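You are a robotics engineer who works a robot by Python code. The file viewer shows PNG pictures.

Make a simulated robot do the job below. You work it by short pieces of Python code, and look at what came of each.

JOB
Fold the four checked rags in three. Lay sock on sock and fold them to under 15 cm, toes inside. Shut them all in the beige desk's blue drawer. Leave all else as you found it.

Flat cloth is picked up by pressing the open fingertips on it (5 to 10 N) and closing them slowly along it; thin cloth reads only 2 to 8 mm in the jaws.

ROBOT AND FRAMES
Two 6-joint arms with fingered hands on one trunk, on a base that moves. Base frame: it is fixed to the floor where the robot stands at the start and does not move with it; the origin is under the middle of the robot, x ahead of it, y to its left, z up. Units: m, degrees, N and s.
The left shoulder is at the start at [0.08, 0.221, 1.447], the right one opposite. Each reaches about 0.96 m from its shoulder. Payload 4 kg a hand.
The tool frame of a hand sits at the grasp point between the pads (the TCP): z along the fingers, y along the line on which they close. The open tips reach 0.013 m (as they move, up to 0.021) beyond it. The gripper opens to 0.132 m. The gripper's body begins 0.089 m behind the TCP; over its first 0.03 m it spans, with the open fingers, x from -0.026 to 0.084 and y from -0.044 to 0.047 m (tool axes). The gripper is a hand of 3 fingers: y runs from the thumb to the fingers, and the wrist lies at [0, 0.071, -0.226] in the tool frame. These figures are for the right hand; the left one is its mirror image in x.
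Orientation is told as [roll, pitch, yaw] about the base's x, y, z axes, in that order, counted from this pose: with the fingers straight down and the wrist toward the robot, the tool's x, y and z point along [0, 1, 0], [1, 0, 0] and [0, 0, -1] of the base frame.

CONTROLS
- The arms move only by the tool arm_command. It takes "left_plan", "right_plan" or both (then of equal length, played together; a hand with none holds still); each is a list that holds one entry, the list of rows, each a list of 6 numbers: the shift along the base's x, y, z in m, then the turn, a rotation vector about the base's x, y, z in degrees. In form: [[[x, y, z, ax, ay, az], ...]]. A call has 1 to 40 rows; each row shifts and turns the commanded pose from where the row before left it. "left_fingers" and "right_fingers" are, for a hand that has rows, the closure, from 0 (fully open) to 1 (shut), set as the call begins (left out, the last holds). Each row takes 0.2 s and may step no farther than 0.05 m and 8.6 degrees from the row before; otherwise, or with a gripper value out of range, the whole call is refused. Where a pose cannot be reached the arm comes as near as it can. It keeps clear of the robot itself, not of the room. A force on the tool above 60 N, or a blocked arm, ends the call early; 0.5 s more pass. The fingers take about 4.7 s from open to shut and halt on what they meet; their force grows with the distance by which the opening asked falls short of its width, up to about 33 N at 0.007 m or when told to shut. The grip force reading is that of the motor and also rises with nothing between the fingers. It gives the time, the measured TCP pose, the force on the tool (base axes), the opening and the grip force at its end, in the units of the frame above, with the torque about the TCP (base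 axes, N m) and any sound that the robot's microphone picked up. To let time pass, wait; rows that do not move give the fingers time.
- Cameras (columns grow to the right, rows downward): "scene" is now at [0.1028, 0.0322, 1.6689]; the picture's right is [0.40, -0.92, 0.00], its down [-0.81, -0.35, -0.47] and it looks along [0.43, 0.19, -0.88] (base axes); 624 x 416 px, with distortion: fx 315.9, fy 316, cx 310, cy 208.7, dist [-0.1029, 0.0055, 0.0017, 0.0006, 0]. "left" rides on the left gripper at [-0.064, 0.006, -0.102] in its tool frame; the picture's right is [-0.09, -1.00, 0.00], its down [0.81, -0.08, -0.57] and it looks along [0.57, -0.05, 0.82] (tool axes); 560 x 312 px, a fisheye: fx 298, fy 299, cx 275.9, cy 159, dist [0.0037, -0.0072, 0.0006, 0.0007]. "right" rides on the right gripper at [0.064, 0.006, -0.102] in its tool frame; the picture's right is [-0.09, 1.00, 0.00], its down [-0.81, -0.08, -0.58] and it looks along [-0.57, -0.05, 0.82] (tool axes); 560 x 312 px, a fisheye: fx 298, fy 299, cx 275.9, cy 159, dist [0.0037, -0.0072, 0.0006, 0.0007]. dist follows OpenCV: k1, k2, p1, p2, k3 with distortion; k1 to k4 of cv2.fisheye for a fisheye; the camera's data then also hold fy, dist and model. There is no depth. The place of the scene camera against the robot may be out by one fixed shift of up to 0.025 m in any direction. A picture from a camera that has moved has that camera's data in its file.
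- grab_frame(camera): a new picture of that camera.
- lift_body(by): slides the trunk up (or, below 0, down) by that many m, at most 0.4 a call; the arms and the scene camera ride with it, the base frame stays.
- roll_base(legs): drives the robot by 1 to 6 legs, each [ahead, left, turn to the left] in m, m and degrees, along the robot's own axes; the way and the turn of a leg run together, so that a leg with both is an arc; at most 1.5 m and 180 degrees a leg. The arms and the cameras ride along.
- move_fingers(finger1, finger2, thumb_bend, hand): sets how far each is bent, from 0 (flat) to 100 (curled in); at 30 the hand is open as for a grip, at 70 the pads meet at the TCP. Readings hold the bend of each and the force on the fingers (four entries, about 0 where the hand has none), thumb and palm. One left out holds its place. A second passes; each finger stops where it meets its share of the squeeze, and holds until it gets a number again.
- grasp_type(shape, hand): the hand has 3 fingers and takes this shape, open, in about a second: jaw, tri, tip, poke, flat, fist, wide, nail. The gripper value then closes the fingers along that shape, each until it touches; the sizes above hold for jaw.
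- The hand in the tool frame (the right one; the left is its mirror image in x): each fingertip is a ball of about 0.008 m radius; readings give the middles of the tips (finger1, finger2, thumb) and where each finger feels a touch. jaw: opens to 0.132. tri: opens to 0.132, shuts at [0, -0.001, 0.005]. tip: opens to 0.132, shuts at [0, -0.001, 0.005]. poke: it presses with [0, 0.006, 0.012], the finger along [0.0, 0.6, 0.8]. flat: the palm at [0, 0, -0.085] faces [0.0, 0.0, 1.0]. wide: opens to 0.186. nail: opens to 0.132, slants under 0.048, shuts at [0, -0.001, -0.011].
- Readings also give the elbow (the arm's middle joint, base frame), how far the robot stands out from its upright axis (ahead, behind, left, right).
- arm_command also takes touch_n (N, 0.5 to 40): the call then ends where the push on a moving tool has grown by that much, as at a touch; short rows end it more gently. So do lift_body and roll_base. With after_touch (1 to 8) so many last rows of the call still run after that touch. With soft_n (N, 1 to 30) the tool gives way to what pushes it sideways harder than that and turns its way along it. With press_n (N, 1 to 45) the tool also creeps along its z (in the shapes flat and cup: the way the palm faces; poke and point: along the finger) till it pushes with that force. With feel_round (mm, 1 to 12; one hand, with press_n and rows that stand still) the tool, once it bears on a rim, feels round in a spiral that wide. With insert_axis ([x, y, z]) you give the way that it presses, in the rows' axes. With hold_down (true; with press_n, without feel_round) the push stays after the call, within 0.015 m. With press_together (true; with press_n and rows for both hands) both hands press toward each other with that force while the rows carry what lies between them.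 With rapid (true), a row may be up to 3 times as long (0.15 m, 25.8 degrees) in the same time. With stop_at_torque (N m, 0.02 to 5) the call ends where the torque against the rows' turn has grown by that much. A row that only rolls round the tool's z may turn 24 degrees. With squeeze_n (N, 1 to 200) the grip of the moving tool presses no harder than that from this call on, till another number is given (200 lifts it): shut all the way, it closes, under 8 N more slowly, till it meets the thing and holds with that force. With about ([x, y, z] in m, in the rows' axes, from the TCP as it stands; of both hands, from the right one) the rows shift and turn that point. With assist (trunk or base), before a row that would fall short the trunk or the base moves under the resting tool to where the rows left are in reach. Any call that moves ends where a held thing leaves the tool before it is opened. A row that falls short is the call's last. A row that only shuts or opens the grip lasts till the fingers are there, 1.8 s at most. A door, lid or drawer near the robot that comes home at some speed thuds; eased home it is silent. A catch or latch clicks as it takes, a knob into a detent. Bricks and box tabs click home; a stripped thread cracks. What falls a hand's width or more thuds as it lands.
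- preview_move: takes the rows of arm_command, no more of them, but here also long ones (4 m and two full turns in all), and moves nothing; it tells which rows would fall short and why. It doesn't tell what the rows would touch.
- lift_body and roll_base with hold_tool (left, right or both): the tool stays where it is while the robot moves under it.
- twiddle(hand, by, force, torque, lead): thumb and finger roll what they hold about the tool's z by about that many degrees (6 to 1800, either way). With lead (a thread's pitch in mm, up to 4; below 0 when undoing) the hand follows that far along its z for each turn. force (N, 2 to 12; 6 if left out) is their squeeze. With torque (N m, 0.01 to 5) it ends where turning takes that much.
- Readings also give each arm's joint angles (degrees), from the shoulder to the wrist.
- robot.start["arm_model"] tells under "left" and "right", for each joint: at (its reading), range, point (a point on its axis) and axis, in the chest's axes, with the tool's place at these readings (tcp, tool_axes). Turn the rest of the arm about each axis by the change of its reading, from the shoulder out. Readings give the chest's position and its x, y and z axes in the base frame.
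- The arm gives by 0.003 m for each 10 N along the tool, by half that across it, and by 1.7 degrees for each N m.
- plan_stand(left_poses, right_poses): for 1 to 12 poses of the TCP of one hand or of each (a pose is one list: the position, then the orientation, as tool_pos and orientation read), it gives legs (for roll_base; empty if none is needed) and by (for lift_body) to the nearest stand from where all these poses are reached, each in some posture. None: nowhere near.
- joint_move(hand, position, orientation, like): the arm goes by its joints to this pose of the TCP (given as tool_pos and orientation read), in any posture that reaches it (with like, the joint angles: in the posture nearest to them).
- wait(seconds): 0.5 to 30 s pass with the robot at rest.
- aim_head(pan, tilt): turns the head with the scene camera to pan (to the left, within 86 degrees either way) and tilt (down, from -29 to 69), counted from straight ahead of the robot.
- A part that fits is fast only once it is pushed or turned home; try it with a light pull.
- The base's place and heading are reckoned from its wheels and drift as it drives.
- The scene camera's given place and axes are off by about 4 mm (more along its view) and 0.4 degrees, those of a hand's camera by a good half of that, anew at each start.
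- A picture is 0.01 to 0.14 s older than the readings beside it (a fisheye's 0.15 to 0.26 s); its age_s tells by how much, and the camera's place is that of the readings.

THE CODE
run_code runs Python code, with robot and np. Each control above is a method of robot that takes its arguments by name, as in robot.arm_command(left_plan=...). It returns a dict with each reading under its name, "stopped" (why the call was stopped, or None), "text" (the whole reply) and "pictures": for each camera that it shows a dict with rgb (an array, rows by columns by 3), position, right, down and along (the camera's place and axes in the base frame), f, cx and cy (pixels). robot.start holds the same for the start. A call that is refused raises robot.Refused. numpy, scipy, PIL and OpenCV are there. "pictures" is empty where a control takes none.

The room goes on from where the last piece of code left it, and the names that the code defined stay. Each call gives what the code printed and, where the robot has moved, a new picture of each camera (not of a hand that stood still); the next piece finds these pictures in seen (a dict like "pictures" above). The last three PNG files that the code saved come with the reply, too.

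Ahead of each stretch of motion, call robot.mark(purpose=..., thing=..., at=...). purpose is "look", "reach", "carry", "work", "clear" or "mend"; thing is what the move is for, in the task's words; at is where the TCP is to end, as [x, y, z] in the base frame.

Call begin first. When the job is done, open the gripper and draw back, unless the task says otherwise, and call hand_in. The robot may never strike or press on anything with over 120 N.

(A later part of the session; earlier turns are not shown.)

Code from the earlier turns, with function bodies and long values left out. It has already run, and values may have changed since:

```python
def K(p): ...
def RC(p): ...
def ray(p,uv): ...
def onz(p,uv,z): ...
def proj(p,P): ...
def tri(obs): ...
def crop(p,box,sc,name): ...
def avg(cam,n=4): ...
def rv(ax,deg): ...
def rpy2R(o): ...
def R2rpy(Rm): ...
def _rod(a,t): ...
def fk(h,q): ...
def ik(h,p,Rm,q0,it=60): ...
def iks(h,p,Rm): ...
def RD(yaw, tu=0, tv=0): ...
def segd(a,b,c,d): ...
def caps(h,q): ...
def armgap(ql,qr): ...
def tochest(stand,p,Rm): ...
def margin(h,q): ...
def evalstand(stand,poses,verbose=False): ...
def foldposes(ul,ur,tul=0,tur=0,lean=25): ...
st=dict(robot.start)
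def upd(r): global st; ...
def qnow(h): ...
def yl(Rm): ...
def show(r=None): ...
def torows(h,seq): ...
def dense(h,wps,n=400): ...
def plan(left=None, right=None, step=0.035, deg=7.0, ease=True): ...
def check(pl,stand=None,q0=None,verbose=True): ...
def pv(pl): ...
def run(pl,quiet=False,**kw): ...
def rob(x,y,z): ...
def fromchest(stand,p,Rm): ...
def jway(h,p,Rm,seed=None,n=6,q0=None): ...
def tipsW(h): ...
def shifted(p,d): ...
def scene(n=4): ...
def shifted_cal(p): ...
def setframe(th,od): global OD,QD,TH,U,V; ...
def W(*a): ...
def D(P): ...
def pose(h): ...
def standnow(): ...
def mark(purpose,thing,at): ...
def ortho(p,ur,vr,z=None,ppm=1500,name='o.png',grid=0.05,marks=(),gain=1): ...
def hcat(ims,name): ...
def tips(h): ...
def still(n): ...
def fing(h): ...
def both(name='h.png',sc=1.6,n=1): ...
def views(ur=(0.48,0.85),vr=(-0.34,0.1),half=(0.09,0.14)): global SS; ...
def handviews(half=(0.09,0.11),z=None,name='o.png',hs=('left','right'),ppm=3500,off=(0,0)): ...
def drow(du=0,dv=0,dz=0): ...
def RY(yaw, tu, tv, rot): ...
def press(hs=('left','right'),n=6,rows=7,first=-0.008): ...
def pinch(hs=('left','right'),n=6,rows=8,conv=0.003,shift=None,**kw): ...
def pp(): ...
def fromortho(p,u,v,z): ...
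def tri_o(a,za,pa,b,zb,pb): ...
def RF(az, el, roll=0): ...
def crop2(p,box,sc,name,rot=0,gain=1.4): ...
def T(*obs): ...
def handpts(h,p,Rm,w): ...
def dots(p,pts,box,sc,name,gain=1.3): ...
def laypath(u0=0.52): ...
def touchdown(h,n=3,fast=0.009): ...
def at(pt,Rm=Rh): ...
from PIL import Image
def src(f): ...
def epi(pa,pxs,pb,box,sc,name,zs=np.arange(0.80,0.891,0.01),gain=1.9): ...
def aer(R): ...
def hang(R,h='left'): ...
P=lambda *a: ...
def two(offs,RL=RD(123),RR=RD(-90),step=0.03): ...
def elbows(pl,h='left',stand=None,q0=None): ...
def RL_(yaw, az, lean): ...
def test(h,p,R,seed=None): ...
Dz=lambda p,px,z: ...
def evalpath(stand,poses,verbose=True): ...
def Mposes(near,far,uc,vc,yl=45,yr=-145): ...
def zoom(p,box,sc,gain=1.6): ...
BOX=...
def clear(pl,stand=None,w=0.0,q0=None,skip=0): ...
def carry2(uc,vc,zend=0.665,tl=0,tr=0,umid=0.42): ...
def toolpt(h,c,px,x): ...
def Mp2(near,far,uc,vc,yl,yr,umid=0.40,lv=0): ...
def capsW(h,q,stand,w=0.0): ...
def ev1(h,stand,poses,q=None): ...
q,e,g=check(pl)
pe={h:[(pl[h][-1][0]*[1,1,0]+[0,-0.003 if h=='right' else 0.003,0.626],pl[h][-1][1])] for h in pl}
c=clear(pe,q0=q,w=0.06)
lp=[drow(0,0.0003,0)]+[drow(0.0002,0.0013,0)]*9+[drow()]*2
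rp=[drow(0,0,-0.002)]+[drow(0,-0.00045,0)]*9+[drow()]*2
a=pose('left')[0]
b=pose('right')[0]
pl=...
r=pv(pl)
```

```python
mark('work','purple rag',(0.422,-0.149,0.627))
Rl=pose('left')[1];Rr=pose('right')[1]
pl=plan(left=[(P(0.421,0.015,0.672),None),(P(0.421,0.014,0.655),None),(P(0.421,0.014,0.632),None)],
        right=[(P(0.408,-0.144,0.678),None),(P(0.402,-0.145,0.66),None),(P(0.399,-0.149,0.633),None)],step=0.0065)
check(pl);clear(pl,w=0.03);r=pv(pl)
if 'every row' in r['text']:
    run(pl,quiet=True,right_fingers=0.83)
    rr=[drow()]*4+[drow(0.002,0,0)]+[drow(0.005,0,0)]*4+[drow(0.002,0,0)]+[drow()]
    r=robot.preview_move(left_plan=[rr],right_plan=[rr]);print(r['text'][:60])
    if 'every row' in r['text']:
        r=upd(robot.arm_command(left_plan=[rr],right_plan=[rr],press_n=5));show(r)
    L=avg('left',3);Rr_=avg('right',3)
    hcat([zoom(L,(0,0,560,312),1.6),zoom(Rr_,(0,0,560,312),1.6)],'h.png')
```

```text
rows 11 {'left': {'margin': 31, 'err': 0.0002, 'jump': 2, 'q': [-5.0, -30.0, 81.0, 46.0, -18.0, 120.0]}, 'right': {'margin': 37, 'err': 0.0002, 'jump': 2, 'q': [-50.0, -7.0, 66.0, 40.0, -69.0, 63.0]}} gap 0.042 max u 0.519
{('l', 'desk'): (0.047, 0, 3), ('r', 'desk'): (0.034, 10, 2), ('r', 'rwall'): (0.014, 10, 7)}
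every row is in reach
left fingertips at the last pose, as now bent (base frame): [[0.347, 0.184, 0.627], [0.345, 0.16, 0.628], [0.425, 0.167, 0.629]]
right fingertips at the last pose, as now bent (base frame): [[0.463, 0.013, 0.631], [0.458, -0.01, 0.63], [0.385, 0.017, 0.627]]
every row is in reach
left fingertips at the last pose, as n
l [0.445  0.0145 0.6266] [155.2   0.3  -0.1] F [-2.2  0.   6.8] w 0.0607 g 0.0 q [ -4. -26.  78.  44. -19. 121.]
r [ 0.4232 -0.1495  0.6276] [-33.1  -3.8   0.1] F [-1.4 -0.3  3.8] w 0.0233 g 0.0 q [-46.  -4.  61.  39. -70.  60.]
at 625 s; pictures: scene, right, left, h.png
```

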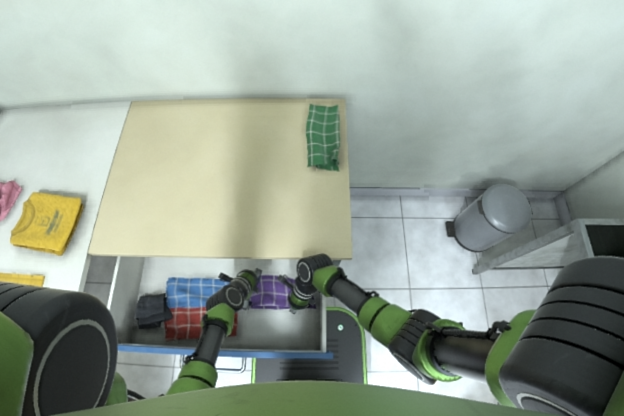

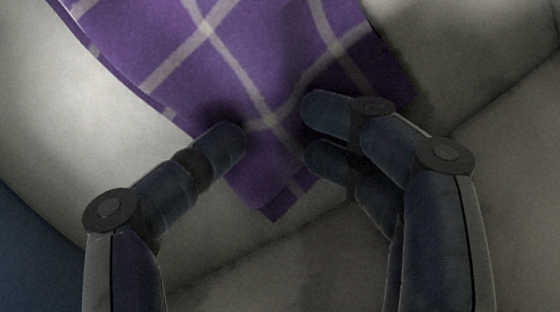

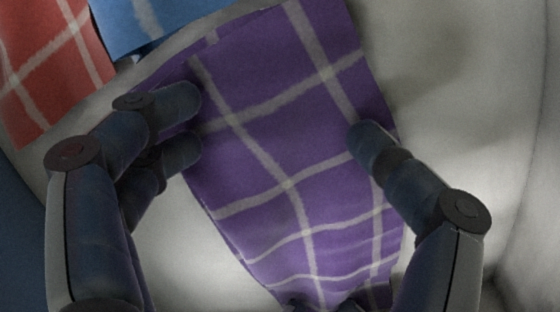

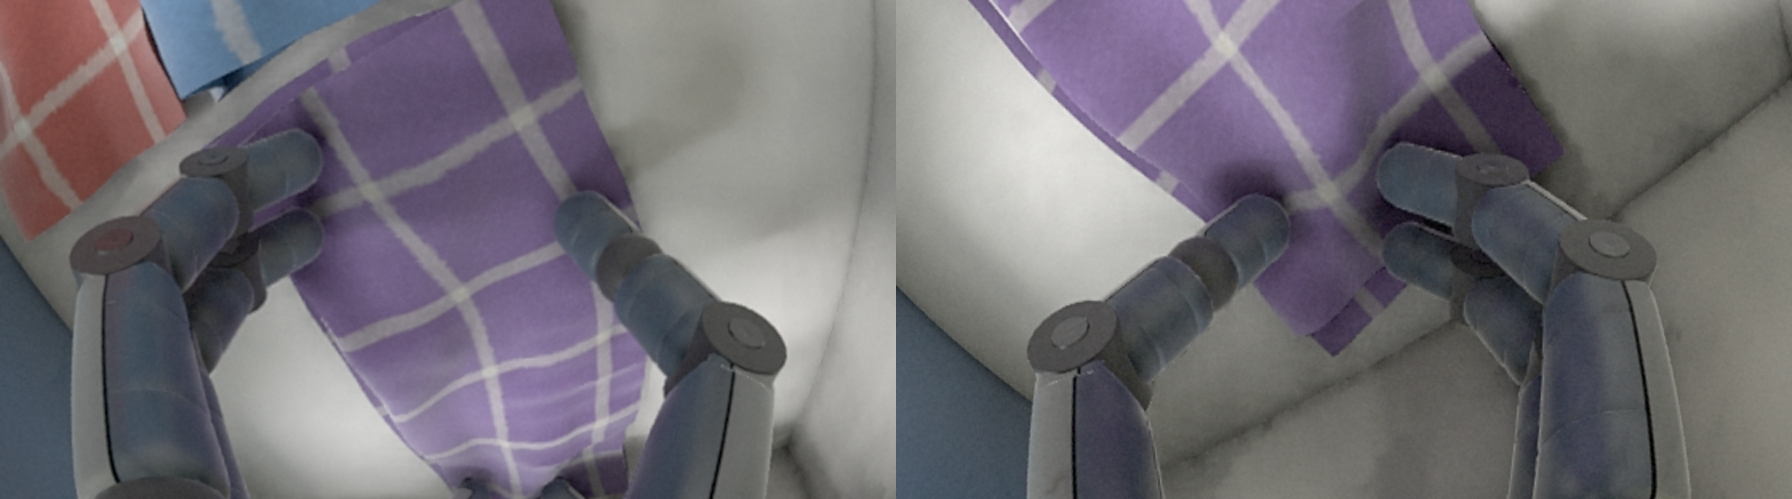

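```python
mark('reach','green rag',(0.85,-0.222,0.817))
pl=plan(left=[(P(0.443,0.013,0.65),None),(P(0.432,0.005,0.74),RD(150)),(P(0.44,-0.005,0.825),RD(138)),(P(0.52,-0.02,0.878),RD(115)),(P(0.61,-0.035,0.88),RD(90)),(P(0.66,-0.05,0.872),RD(74,-2))],
        right=[(P(0.421,-0.148,0.65),None),(P(0.416,-0.145,0.74),None),(P(0.43,-0.155,0.825),RD(-46,-4)),(P(0.53,-0.185,0.88),RD(-75)),(P(0.72,-0.215,0.89),RD(-106)),(P(0.848,-0.222,0.865),RD(-120))])
q,e,g=check(pl);clear(pl,w=0.055);r=pv(pl)
if 'every row' in r['text'] and g>0.025:
    r=run(pl,left_fingers=0.57,right_fingers=0.57)
    handviews(half=(0.08,0.1),hs=('right',),ppm=4500,z=0.806)
    SS=scene();ortho(SS,(0.22,0.54),(-0.27,0.45),z=0.615,ppm=2000,name='s.png',gain=1.3,grid=0.02)
```

```text
rows 21 {'left': {'margin': 11, 'err': 0.0001, 'jump': 9, 'q': [-4.0, 3.0, 97.0, 40.0, -104.0, 86.0]}, 'right': {'margin': 23, 'err': 0.0, 'jump': 10, 'q': [-12.0, 29.0, 59.0, 33.0, -64.0, 123.0]}} gap 0.034 max u 0.922
{('l', 'desk'): (0.021, 3, 8), ('r', 'desk'): (0.026, 0, 2), ('r', 'rwall'): (0.011, 0, 7)}
every row is in reach
left fingertips at the last pose, as now bent (base frame): [[0.639, 0.236, 0.867], [0.616, 0.234, 0.866], [0.635, 0.158, 0.867]]
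right fingertips at the last pose, as now bent (base frame): [[0.878, 0.085, 0.859], [0.854, 0.088, 0.859], [0.872, 0.125, 0.86]]
STOPPED: stopped in row 3 (left hand): the held thing left the tool; the commanded pose is now the measured one
l [0.4381 0.0095 0.685 ] [152.9  -0.4  -0.1] F [ 0.5  0.5 -0.4] w 0.0565 g 0.2 q [ -5. -34.  94.  33. -26. 133.]
r [ 0.4185 -0.1465  0.6847] [-33.1  -3.9   0.1] F [-0.4 -0.5 -0.2] w 0.0578 g 0.0 q [-47.  -9.  79.  37. -78.  68.]
at 626 s; pictures: scene, right, left, o.png, s.png
```

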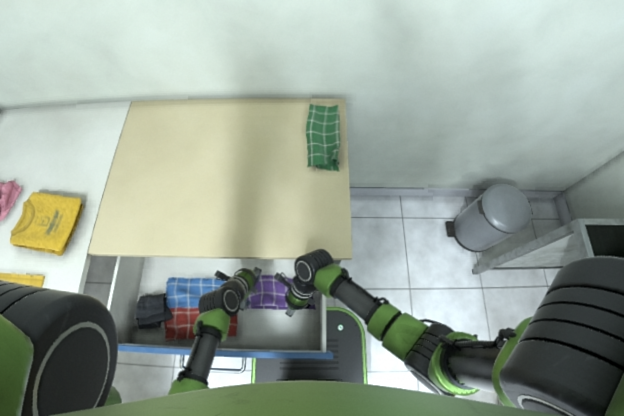

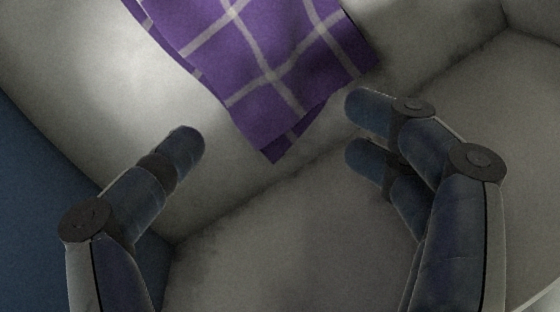

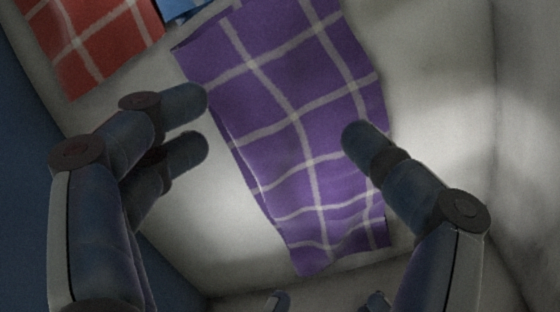

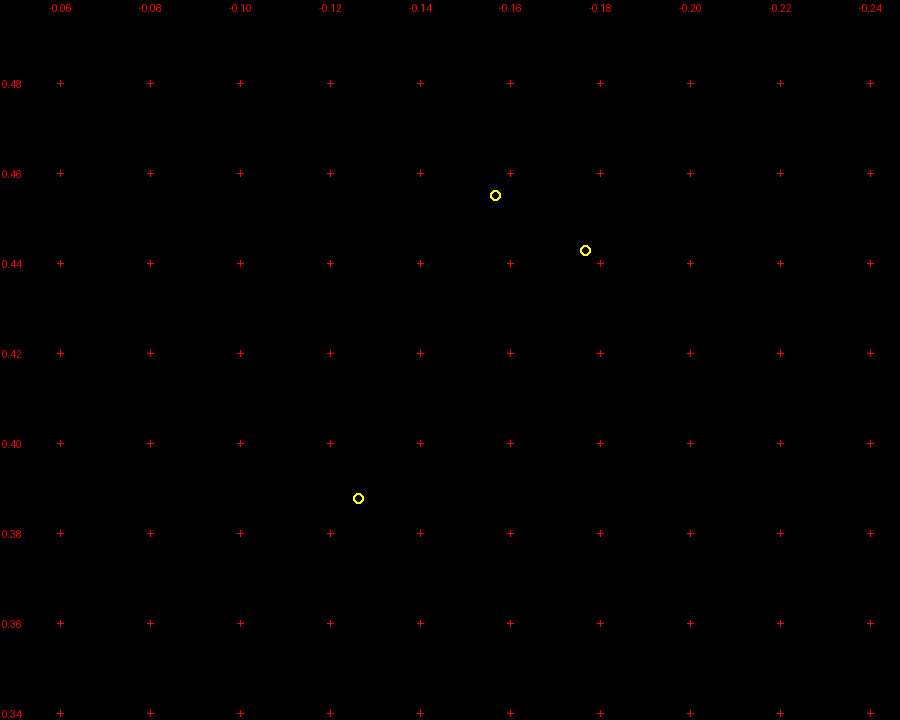

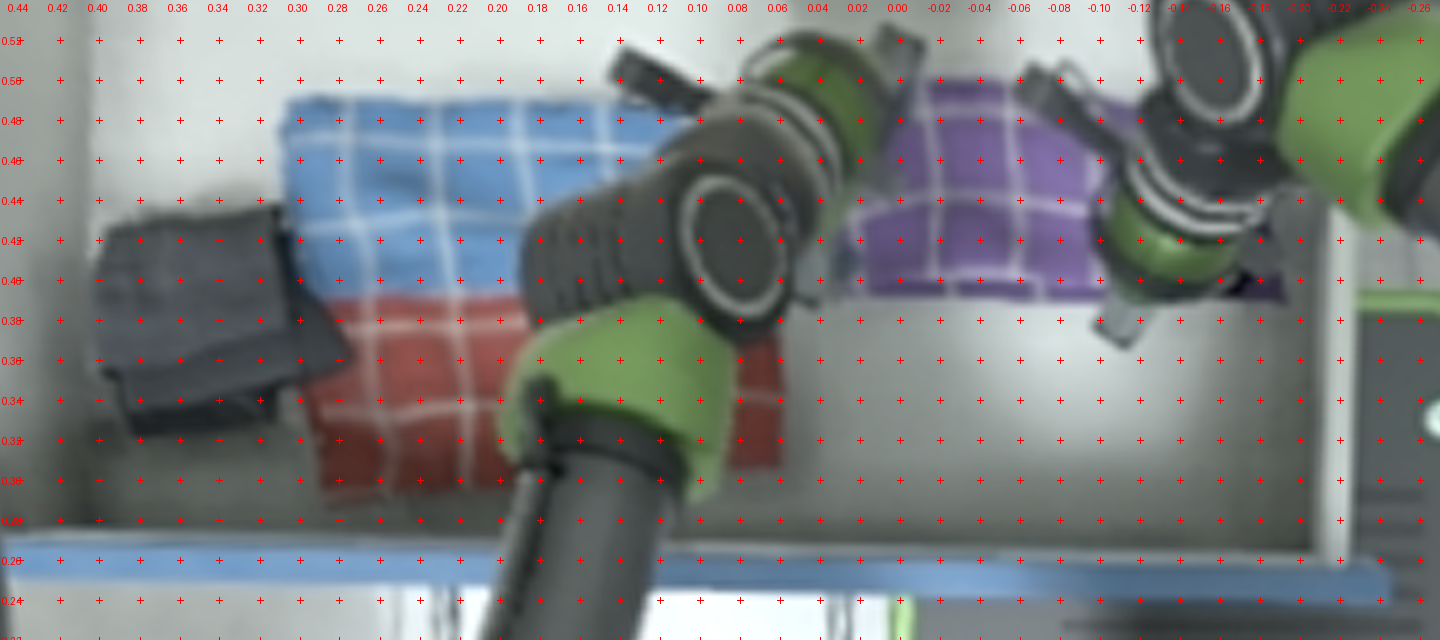

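```python
pl=plan(left=[(P(0.432,0.005,0.745),RD(150)),(P(0.44,-0.005,0.825),RD(138)),(P(0.52,-0.02,0.878),RD(115)),(P(0.61,-0.035,0.88),RD(90)),(P(0.66,-0.05,0.872),RD(74,-2))],
        right=[(P(0.416,-0.145,0.745),None),(P(0.43,-0.155,0.825),RD(-46,-4)),(P(0.53,-0.185,0.88),RD(-75)),(P(0.72,-0.215,0.89),RD(-106)),(P(0.848,-0.222,0.865),RD(-120))])
q,e,g=check(pl);clear(pl,w=0.055);r=pv(pl)
if 'every row' in r['text'] and g>0.025:
    r=run(pl)
    handviews(half=(0.08,0.1),hs=('right',),ppm=4500,z=0.806)
    Rr_=avg('right',4);Image.fromarray(zoom(Rr_,(60,0,500,260),3.2)).save('h.png')
```

```text
rows 19 {'left': {'margin': 11, 'err': 0.0, 'jump': 8, 'q': [-4.0, 3.0, 97.0, 40.0, -104.0, 87.0]}, 'right': {'margin': 23, 'err': 0.0, 'jump': 9, 'q': [-12.0, 29.0, 59.0, 33.0, -64.0, 123.0]}} gap 0.035 max u 0.922
{('l', 'desk'): (0.02, 1, 8), ('r', 'desk'): (0.037, 1, 6), ('r', 'rwall'): (0.014, 0, 7)}
every row is in reach
left fingertips at the last pose, as now bent (base frame): [[0.639, 0.234, 0.868], [0.615, 0.232, 0.867], [0.634, 0.16, 0.868]]
right fingertips at the last pose, as now bent (base frame): [[0.874, 0.068, 0.86], [0.851, 0.071, 0.86], [0.874, 0.143, 0.861]]
l [ 0.6605 -0.0499  0.8728] [74.1 -2.   0.4] F [ 0.1  0.7 -0.4] w 0.0563 g 0.0 q [  -4.    3.   98.   41. -104.   87.]
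r [ 0.8478 -0.222   0.8647] [-119.8   -0.1   -0. ] F [-0.6 -0.4  0.4] w 0.0573 g 0.0 q [-12.  28.  61.  33. -64. 123.]
at 632 s; pictures: scene, right, left, o.png, h.png
```

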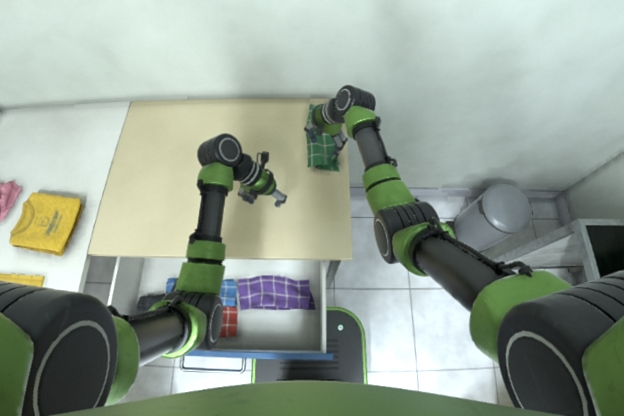

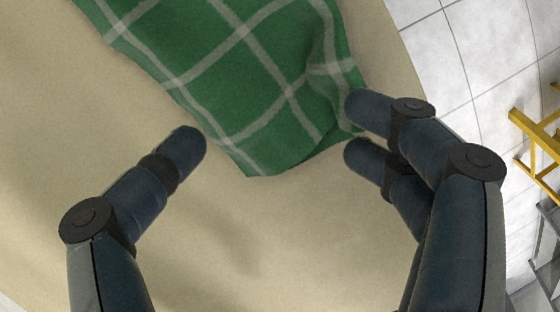

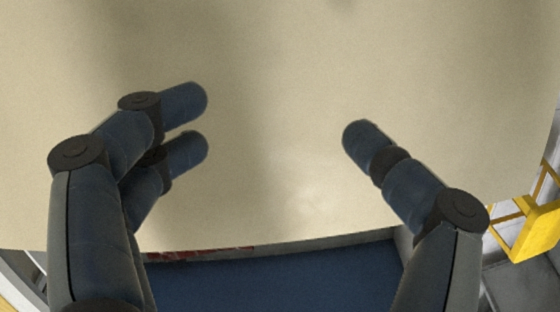

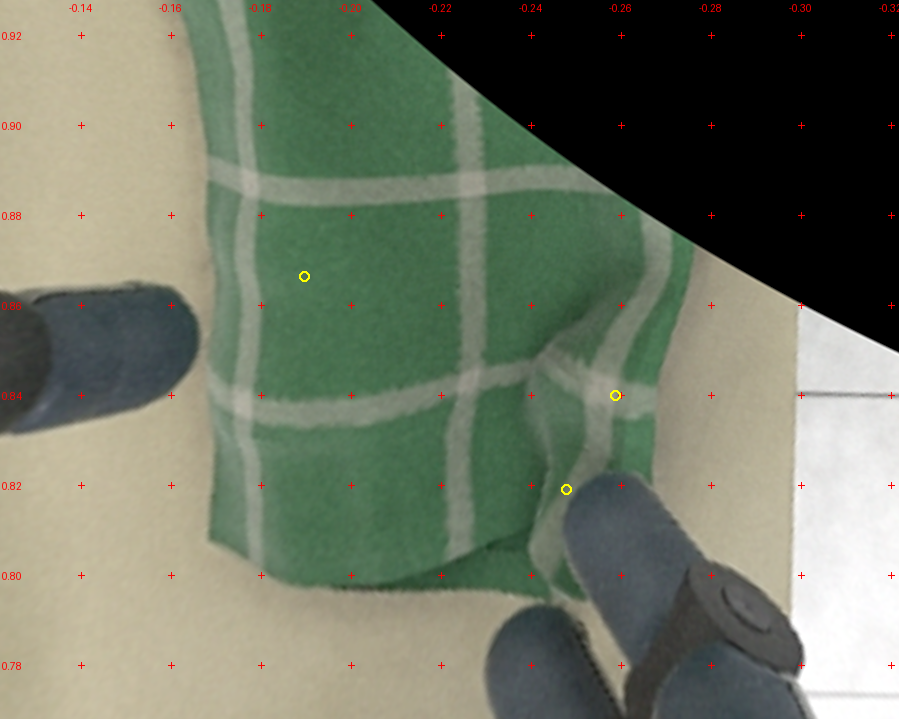

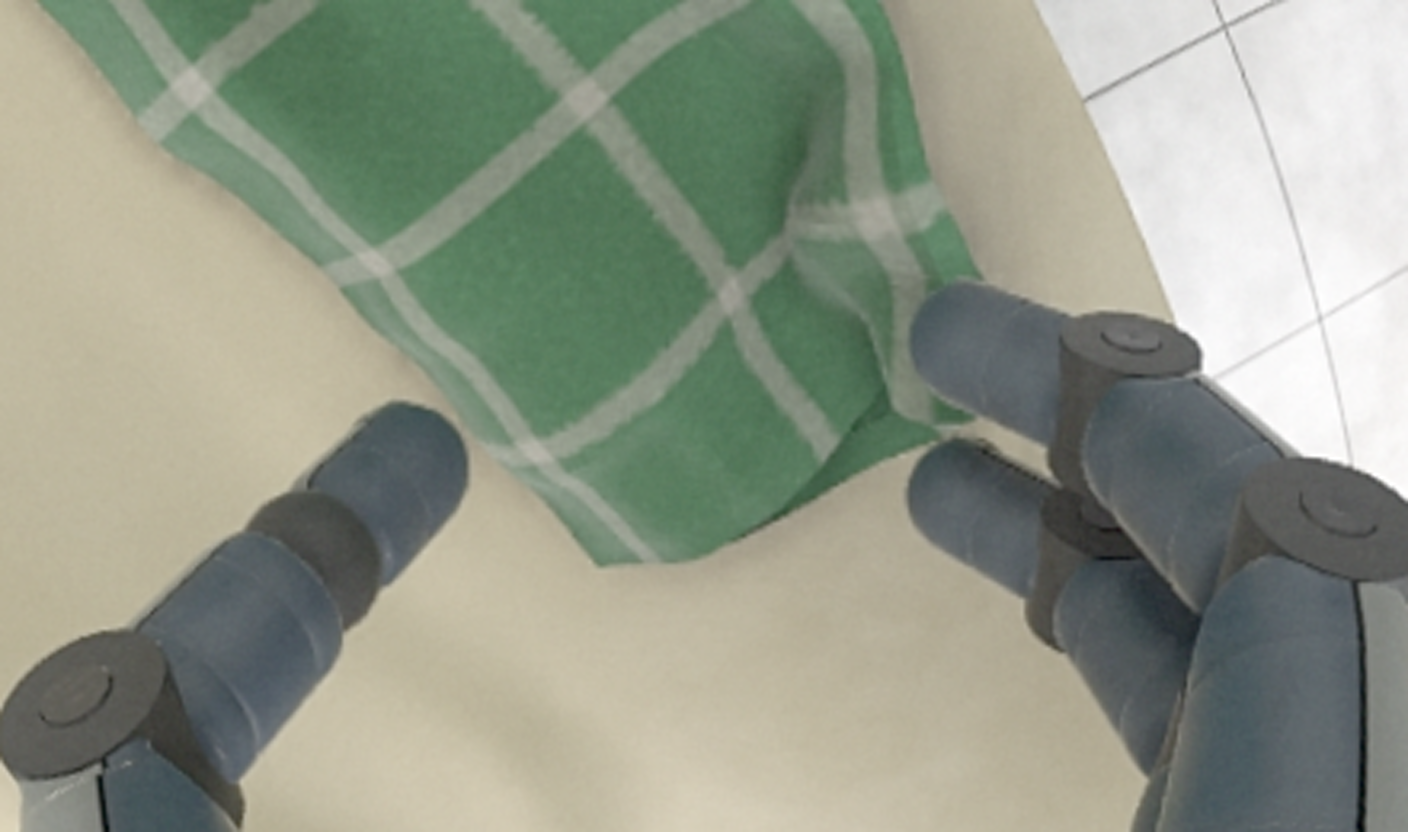

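```python
pl=plan(right=[(P(0.847,-0.221,0.832),RD(-120))],step=0.02)
r=pv(pl)
if 'every row' in r['text']:
    run(pl,quiet=True)
    press(hs=('right',),n=9)
    pinch(hs=('right',),n=9,rows=9,squeeze_n=11)
    Rr_=avg('right',2);Image.fromarray(zoom(Rr_,(60,0,500,312),2.4)).save('h.png')
    print(st['right_fingertips'])
```

```text
every row is in reach
right fingertips at the last pose, as now bent (base frame): [[0.873, 0.068, 0.827], [0.849, 0.071, 0.828], [0.873, 0.143, 0.828]]
l [ 0.6595 -0.0496  0.8723] [74.1 -2.   0.4] F [ 0.1  0.8 -0.2] w 0.0563 g 0.0 q [  -4.    3.   98.   41. -104.   87.]
r [ 0.8476 -0.2205  0.8166] [-120.3    0.2    0.3] F [-1.2 -0.8  9.5] w 0.0575 g 0.0 q [-12.  31.  48.  35. -56. 118.]
l [ 0.6598 -0.0497  0.8724] [74.1 -2.   0.4] F [ 0.3  1.  -0.2] w 0.0563 g 0.2 q [  -4.    3.   98.   41. -104.   87.]
r [ 0.8476 -0.2207  0.8163] [-120.2    0.1    0.1] F [-0.8 -1.6  9. ] w 0.0029 g 11.2 q [-12.  31.  48.  35. -56. 117.]
[[0.0117, 0.0147, 0.0055], [-0.0112, 0.0146, 0.0053], [-0.0007, -0.0044, 0.0045]]
at 640 s; pictures: scene, right, h.png
```

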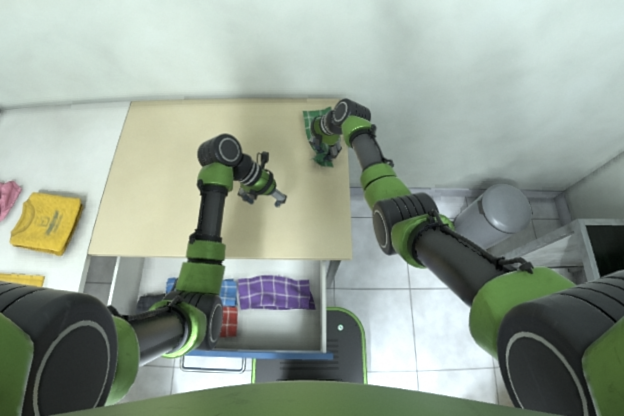

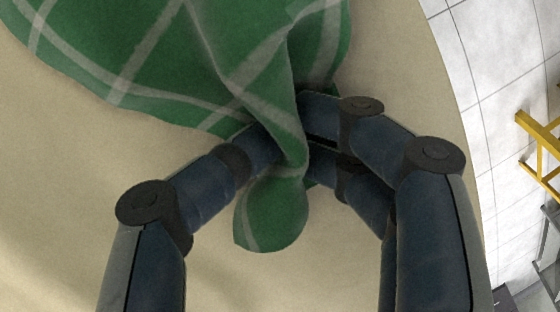

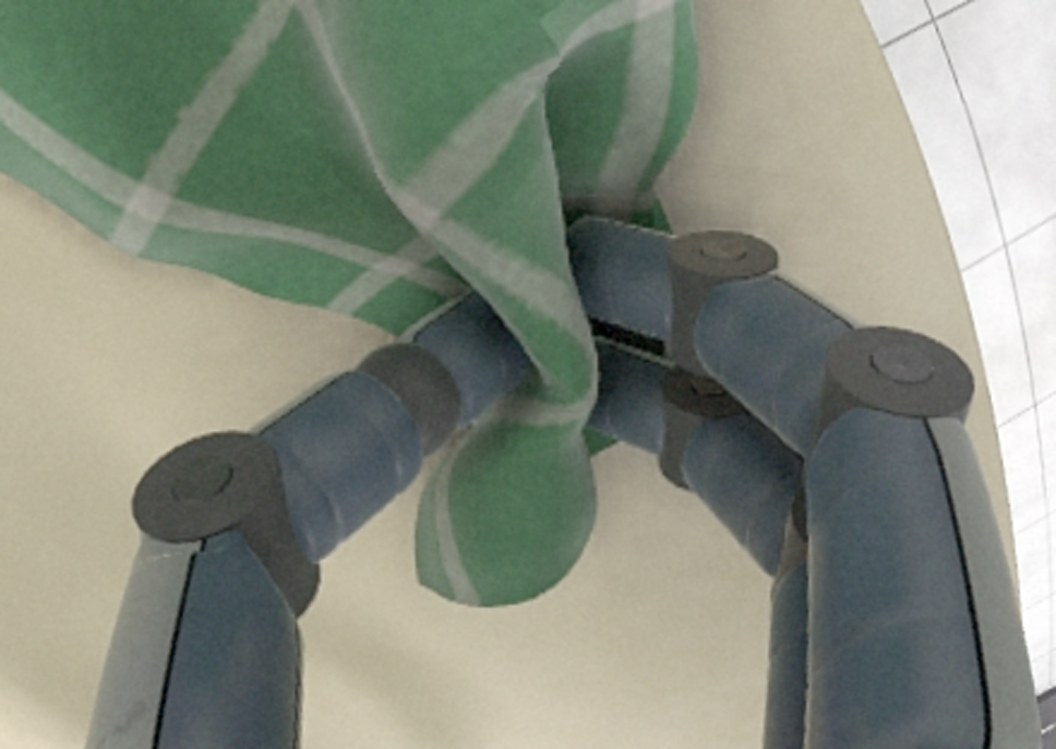

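```python
print(evalpath(standnow(),Mp2((0.56,-0.21),(0.708,-0.2),0.343,-0.068,62,-120,0.41),True))
mark('carry','green rag',(0.562,-0.21,0.824))
pl=plan(right=[(P(0.832,-0.220,0.825),None),(P(0.70,-0.215,0.826),None),(P(0.60,-0.211,0.825),None),(P(0.563,-0.21,0.825),None)],
        left=[(P(0.665,-0.05,0.872),RD(74,-2)),(P(0.695,-0.055,0.872),RD(72,-1)),(P(0.715,-0.125,0.872),RD(67)),(P(0.715,-0.195,0.865),RD(62))],step=0.028)
q,e,g=check(pl);r=pv(pl)
if 'every row' in r['text'] and g>0.025:
    run(pl)
    SS=scene();ortho(SS,(0.48,0.85),(-0.34,0.0),z=0.803,ppm=2000,name='s.png')
    handviews(half=(0.09,0.1),hs=('left',),ppm=4500,z=0.806)
```

```text
l m 24 q[-21, 21, 65, 40, -91, 82] el(0.23,0.16) | r m 33 q[-26, -15, 106, 25, -59, 139] el(0.02,-0.25) gap 0.040
    l m 21 q[-18, 6, 95, 40, -94, 103] el(0.15,0.20) | r m 28 q[-27, -18, 119, 31, -75, 128] el(0.01,-0.26) gap 0.040
    l m 27 q[-10, -21, 120, 33, -75, 124] el(-0.02,0.24) | r m 24 q[-34, -18, 117, 39, -91, 103] el(0.01,-0.27) gap 0.040
    l m 20 q[-5, -45, 121, 27, -43, 137] el(-0.16,0.24) | r m 20 q[-47, -15, 105, 40, -94, 84] el(0.04,-0.27) gap 0.040
    l m 21 q[-8, -45, 106, 33, -27, 132] el(-0.16,0.25) | r m 32 q[-52, -14, 90, 40, -82, 78] el(0.04,-0.27) gap 0.040
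    l m 28 q[-27, -37, 81, 35, -5, 142] el(-0.10,0.31) | r m 48 q[-58, -9, 66, 45, -64, 68] el(0.07,-0.24) gap 0.041
(21, np.float64(0.237), np.float64(0.04))
rows 13 {'left': {'margin': 11, 'err': 0.0001, 'jump': 3, 'q': [-21.0, 20.0, 73.0, 40.0, -97.0, 87.0]}, 'right': {'margin': 33, 'err': 0.0, 'jump': 9, 'q': [-25.0, -15.0, 107.0, 25.0, -60.0, 139.0]}} gap 0.056 max u 0.912
every row is in reach
left fingertips at the last pose, as now bent (base frame): [[0.751, 0.116, 0.86], [0.727, 0.119, 0.86], [0.73, 0.044, 0.861]]
right fingertips at the last pose, as now bent (base frame): [[0.607, -0.005, 0.817], [0.584, 0.0, 0.817], [0.598, 0.016, 0.818]]
l [ 0.7155 -0.1952  0.8645] [61.9  0.1 -0.2] F [0.7 0.7 0. ] w 0.0563 g 0.0 q [-21.  21.  73.  40. -97.  87.]
r [ 0.5622 -0.2105  0.8219] [-120.2    0.1   -0.1] F [ 0.6 -0.7  0.7] w 0.0027 g 10.5 q [-25. -15. 107.  25. -60. 139.]
at 643 s; pictures: scene, right, left, s.png, o.png
```

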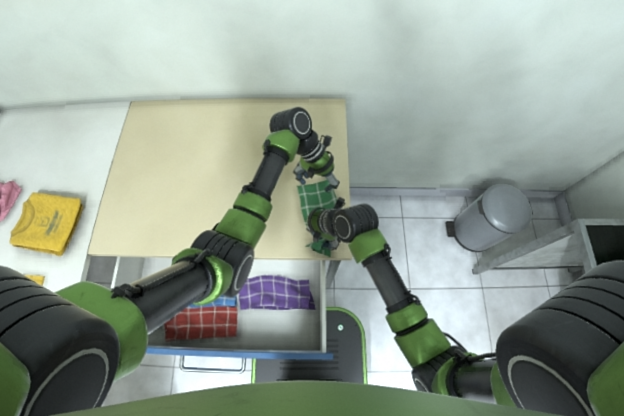

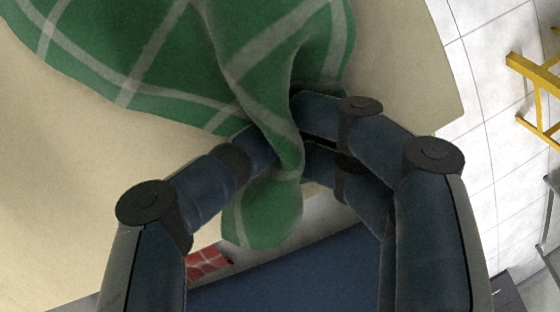

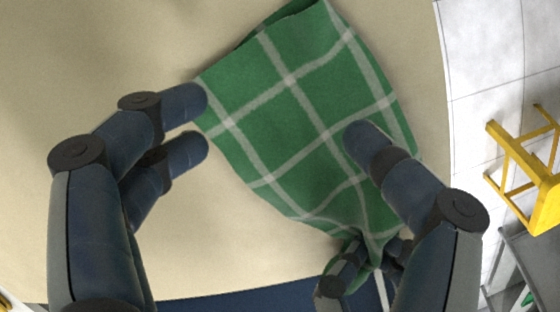

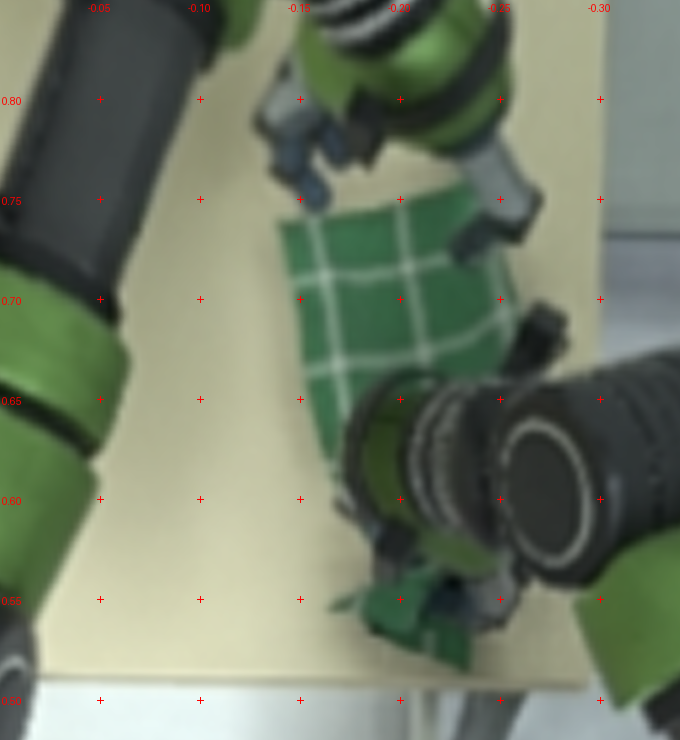

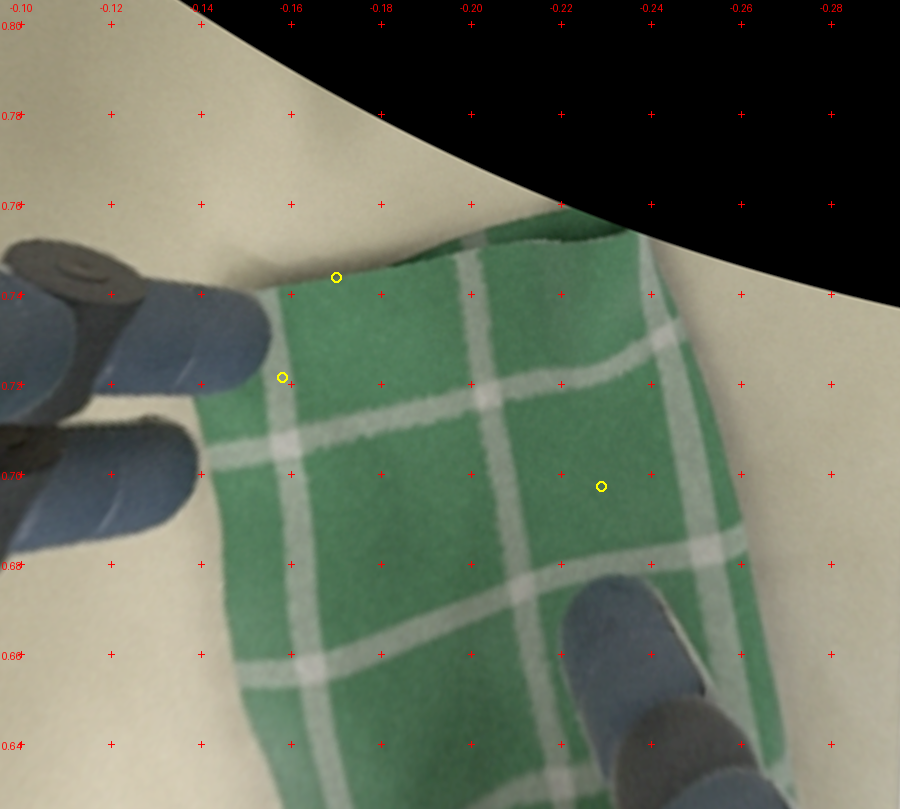

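```python
s=standnow();print(s)
print(evalpath((s[0]-0.035,s[1],s[2],s[3]),Mp2((0.562-0.035,-0.2105),(0.706-0.035,-0.198),0.343,-0.068,62,-120,0.41,0),True))
mark('reach','green rag',(0.706,-0.198,0.816))
pl=plan(left=[(P(0.709,-0.197,0.848),RD(62)),(P(0.706,-0.198,0.832),RD(62))],step=0.018)
q,e,g=check(pl);r=pv(pl)
if g>0.02 and 'every row' in r['text']:
    run(pl,quiet=True)
    press(hs=('left',),n=9)
    pinch(hs=('left',),n=9,rows=9,squeeze_n=11)
    L=avg('left',2);Image.fromarray(zoom(L,(60,0,500,312),2.4)).save('h.png')
    print(st['left_fingertips'])
```

```text
(0.19206693713411394, -0.16999937164695636, -0.3423319317631856, 1.4469)
    l m 24 q[-21, 20, 66, 40, -91, 82] el(0.23,0.16) | r m 33 q[-25, -15, 106, 25, -60, 138] el(0.03,-0.25) gap 0.038
    l m 21 q[-18, 6, 95, 40, -94, 102] el(0.15,0.20) | r m 28 q[-27, -18, 119, 31, -75, 129] el(0.01,-0.26) gap 0.038
    l m 31 q[-9, -16, 116, 33, -77, 123] el(0.01,0.23) | r m 21 q[-30, -13, 113, 40, -93, 102] el(0.04,-0.25) gap 0.038
    l m 26 q[-4, -40, 119, 27, -47, 136] el(-0.13,0.23) | r m 17 q[-42, -11, 101, 40, -97, 82] el(0.05,-0.25) gap 0.038
    l m 25 q[-5, -40, 105, 34, -33, 129] el(-0.13,0.24) | r m 29 q[-47, -11, 87, 40, -85, 75] el(0.06,-0.25) gap 0.038
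    l m 32 q[-9, -34, 81, 59, -18, 103] el(-0.10,0.25) | r m 47 q[-52, -5, 63, 44, -67, 65] el(0.08,-0.22) gap 0.038
(18, np.float64(0.231), np.float64(0.038))
rows 3 {'left': {'margin': 19, 'err': 0.0002, 'jump': 2, 'q': [-21.0, 20.0, 68.0, 40.0, -93.0, 84.0]}} gap 0.040 max u 0.799
every row is in reach
left fingertips at the last pose, as now bent (base frame): [[0.743, 0.11, 0.828], [0.719, 0.113, 0.828], [0.722, 0.038, 0.829]]
l [ 0.706  -0.1985  0.8165] [61.9 -0.4 -0.3] F [-1.3  0.8  9.2] w 0.0565 g 0.1 q [-22.  20.  65.  39. -90.  82.]
r [ 0.562  -0.2104  0.8221] [-120.2    0.1   -0.1] F [ 0.3 -0.3  0.4] w 0.0027 g 10.6 q [-25. -15. 107.  25. -60. 139.]
l [ 0.7062 -0.199   0.8161] [61.9 -0.4 -0. ] F [0.2 0.2 8.3] w 0.0046 g 11.8 q [-22.  20.  65.  40. -90.  82.]
r [ 0.5621 -0.2105  0.8219] [-120.2    0.1   -0.1] F [ 1.5 -0.4  0.7] w 0.0025 g 11.1 q [-25. -15. 107.  25. -60. 139.]
[[-0.0113, 0.004, 0.0044], [0.0123, 0.0041, 0.0042], [-0.0004, -0.015, 0.0037]]
at 651 s; pictures: scene, left, h.png
```

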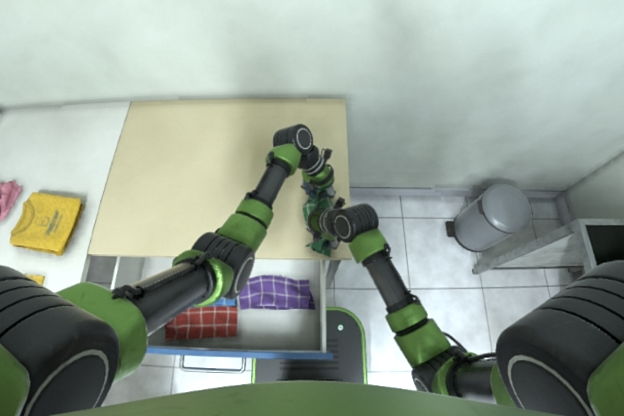

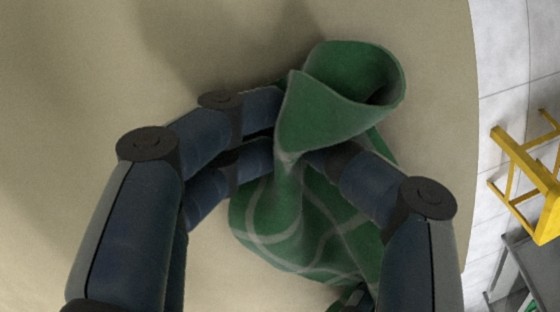

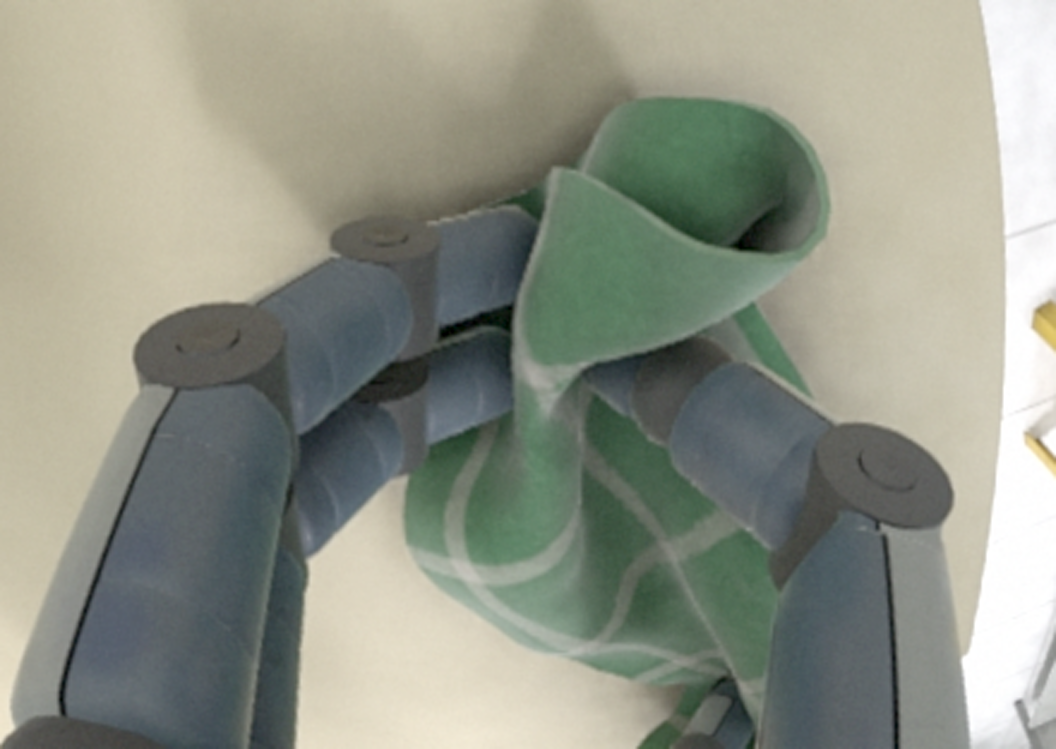

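```python
mark('carry','green rag',(0.343,0.004,0.627))
a=pose('left')[0];b=pose('right')[0]
pl=plan(left=[(P(a[0],a[1],0.853),None)],right=[(P(b[0],b[1],0.853),None)],step=0.02)
r=pv(pl)
if 'every row' in r['text']:
    r=run(pl,quiet=True)
    if not r['stopped']:
        r=upd(robot.roll_base(legs=[[-0.035,0,0]]));show(r);print(standnow())
def carry3(uc,vc,zend=0.645,umid=0.41):
    pl_,Rl=pose('left');pr_,Rr=pose('right');d=(pl_-pr_)[:2];Ln=np.linalg.norm(d);a0=np.degrees(np.arctan2(d[1],d[0]));c0=(pl_+pr_)[:2]/2
    Lw=[];Rw=[]
    for t,u,z in [(0.2,c0[0]-0.035,0.875),(0.62,0.495,0.872),(0.97,umid,0.815),(1,umid*0.5+uc*0.5,0.74),(1,uc,zend)]:
        a=a0+(90-a0)*t;c=np.array([u,c0[1]+(vc-c0[1])*t]);e=np.array([np.cos(np.radians(a)),np.sin(np.radians(a))])*Ln/2
        Lw.append((P(*(c+e),z),rv([0,0,1],a-a0)@Rl));Rw.append((P(*(c-e),z),rv([0,0,1],a-a0)@Rr))
    return plan(left=Lw,right=Rw,step=0.03,deg=6)
pl=carry3(0.345,-0.069);q,e,g=check(pl);clear(pl,skip=2);r=pv(pl)
pe={h:[(pl[h][-1][0]*[1,1,0]+[0,-0.004 if h=='right' else 0.012,0.626],pl[h][-1][1])] for h in pl}
c=clear(pe,q0=q,w=0.06);print(elbows(pe,q0=q['left']))
SS=scene();ortho(SS,(0.22,0.54),(-0.27,0.2),z=0.615,ppm=2500,name='s.png',gain=1.3,grid=0.02)
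```

```text
every row is in reach
left fingertips at the last pose, as now bent (base frame): [[0.739, 0.078, 0.844], [0.715, 0.081, 0.845], [0.725, 0.061, 0.846]]
right fingertips at the last pose, as now bent (base frame): [[0.607, -0.004, 0.848], [0.584, 0.0, 0.848], [0.598, 0.016, 0.849]]
l [ 0.6719 -0.198   0.8481] [61.9 -0.2 -0.2] F [-0.2 -0.  -0.1] w 0.0042 g 11.1 q [-22.  19.  72.  40. -95.  86.]
r [ 0.5282 -0.2102  0.852 ] [-120.2    0.2   -0.1] F [-0.1 -0.2  0.1] w 0.0025 g 11.4 q [-25. -15. 112.  24. -64. 141.]
(0.1583236698439591, -0.16977152831225792, -0.3604321038550824, 1.4469)
rows 22 {'left': {'margin': 20, 'err': 0.0002, 'jump': 7, 'q': [-11.0, -36.0, 86.0, 49.0, -18.0, 115.0]}, 'right': {'margin': 17, 'err': 0.0, 'jump': 7, 'q': [-52.0, -7.0, 68.0, 43.0, -70.0, 68.0]}} gap 0.034 max u 0.752
{('l', 'panel'): (0.02, 21, 3), ('r', 'panel'): (0.029, 21, 8), ('r', 'rwall'): (0.024, 19, 7)}
every row is in reach
left fingertips at the last pose, as now bent (base frame): [[0.315, 0.144, 0.641], [0.31, 0.12, 0.642], [0.33, 0.128, 0.642]]
right fingertips at the last pose, as now bent (base frame): [[0.386, 0.006, 0.64], [0.38, -0.018, 0.64], [0.365, -0.002, 0.641]]
{('l', 'panel'): (0.011, 0, 3), ('r', 'panel'): (0.018, 0, 8), ('r', 'rwall'): (0.013, 0, 7)}
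[([3.0, -34.0, 80.0], [-0.097, 0.209, -0.333])]
at 655 s; pictures: scene, right, left, s.png
```

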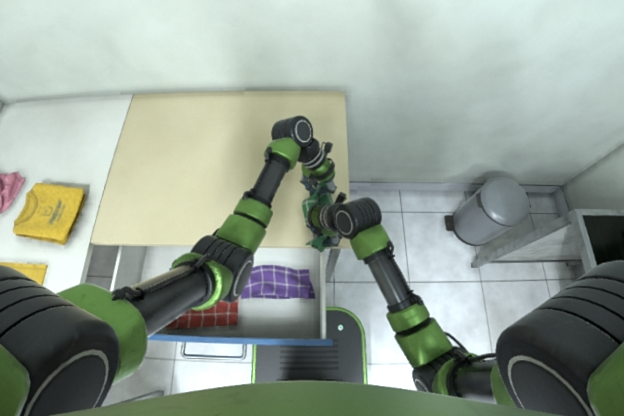

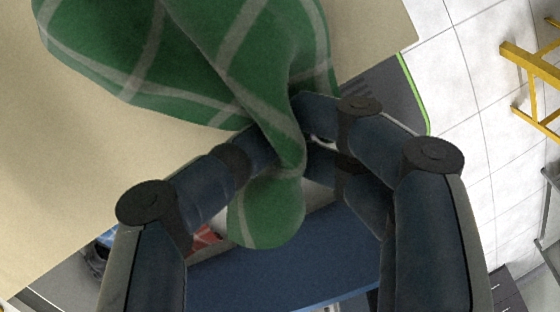

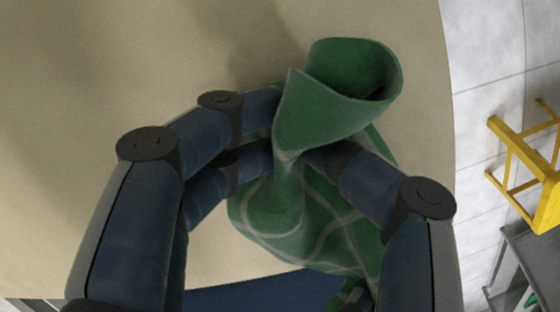

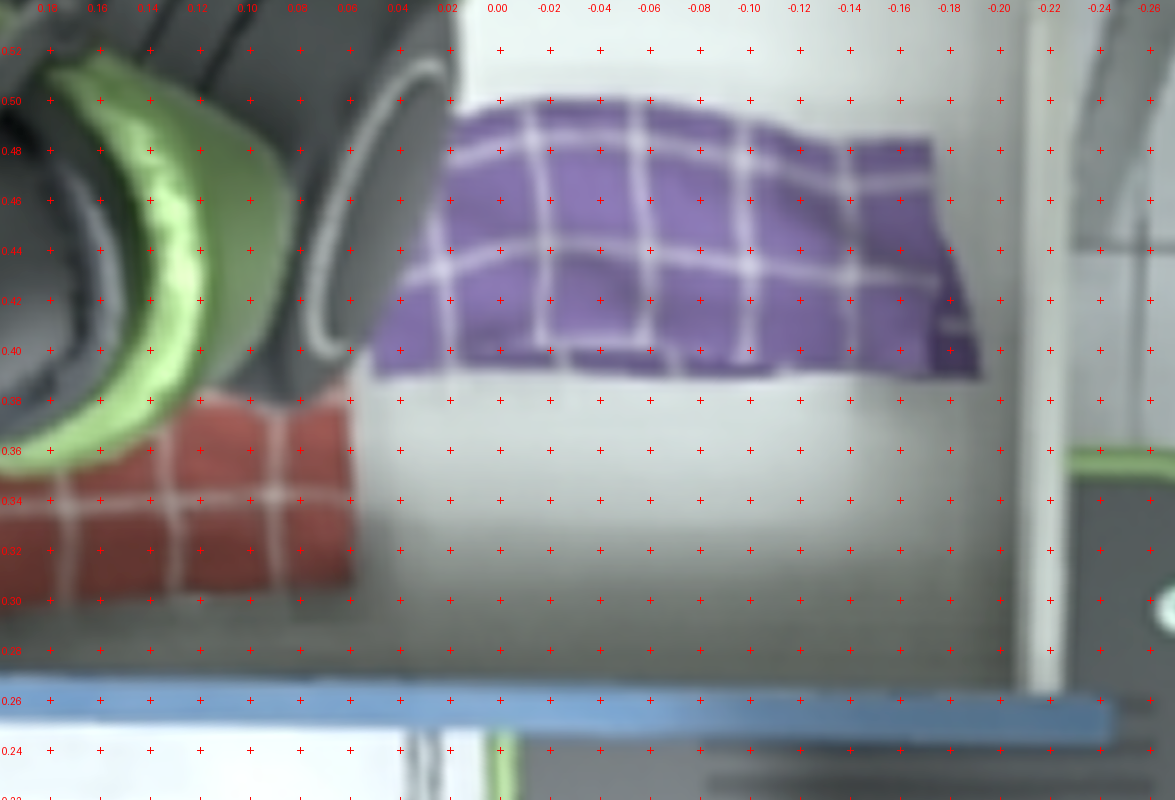

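```python
pl=carry3(0.344,-0.070);r=pv(pl)
if 'every row' in r['text']:
    r=run(pl)
    if not r['stopped']:
        press(n=5,rows=7,first=-0.009)
    SS=scene();ortho(SS,(0.22,0.54),(-0.27,0.2),z=0.615,ppm=2500,name='s.png',gain=1.3,grid=0.02)
    L=avg('left',2);Rr_=avg('right',2)
    hcat([zoom(L,(0,0,560,312),1.6),zoom(Rr_,(0,0,560,312),1.6)],'h.png')
```

```text
every row is in reach
left fingertips at the last pose, as now bent (base frame): [[0.314, 0.142, 0.641], [0.31, 0.119, 0.642], [0.33, 0.127, 0.643]]
right fingertips at the last pose, as now bent (base frame): [[0.385, 0.004, 0.641], [0.379, -0.019, 0.641], [0.365, -0.003, 0.642]]
l [0.3426 0.002  0.6457] [147.2   0.1  -0.3] F [0.6 0.1 0.3] w 0.0042 g 10.7 q [-14. -36.  86.  45. -16. 122.]
r [ 0.3424 -0.1415  0.6461] [-35.1  -0.1   0.1] F [-0.5 -0.   0.9] w 0.0023 g 11.0 q [-52.  -8.  69.  43. -70.  68.]
l [0.3427 0.0018 0.6293] [147.2   0.1  -0.3] F [0.6 0.3 1.3] w 0.0042 g 11.2 q [-14. -34.  81.  51. -14. 115.]
r [ 0.3427 -0.1415  0.6359] [-35.1  -0.1   0.1] F [-0.4 -0.1  0.9] w 0.0023 g 11.2 q [-52.  -7.  66.  43. -69.  66.]
at 663 s; pictures: scene, right, left, s.png, h.png
```

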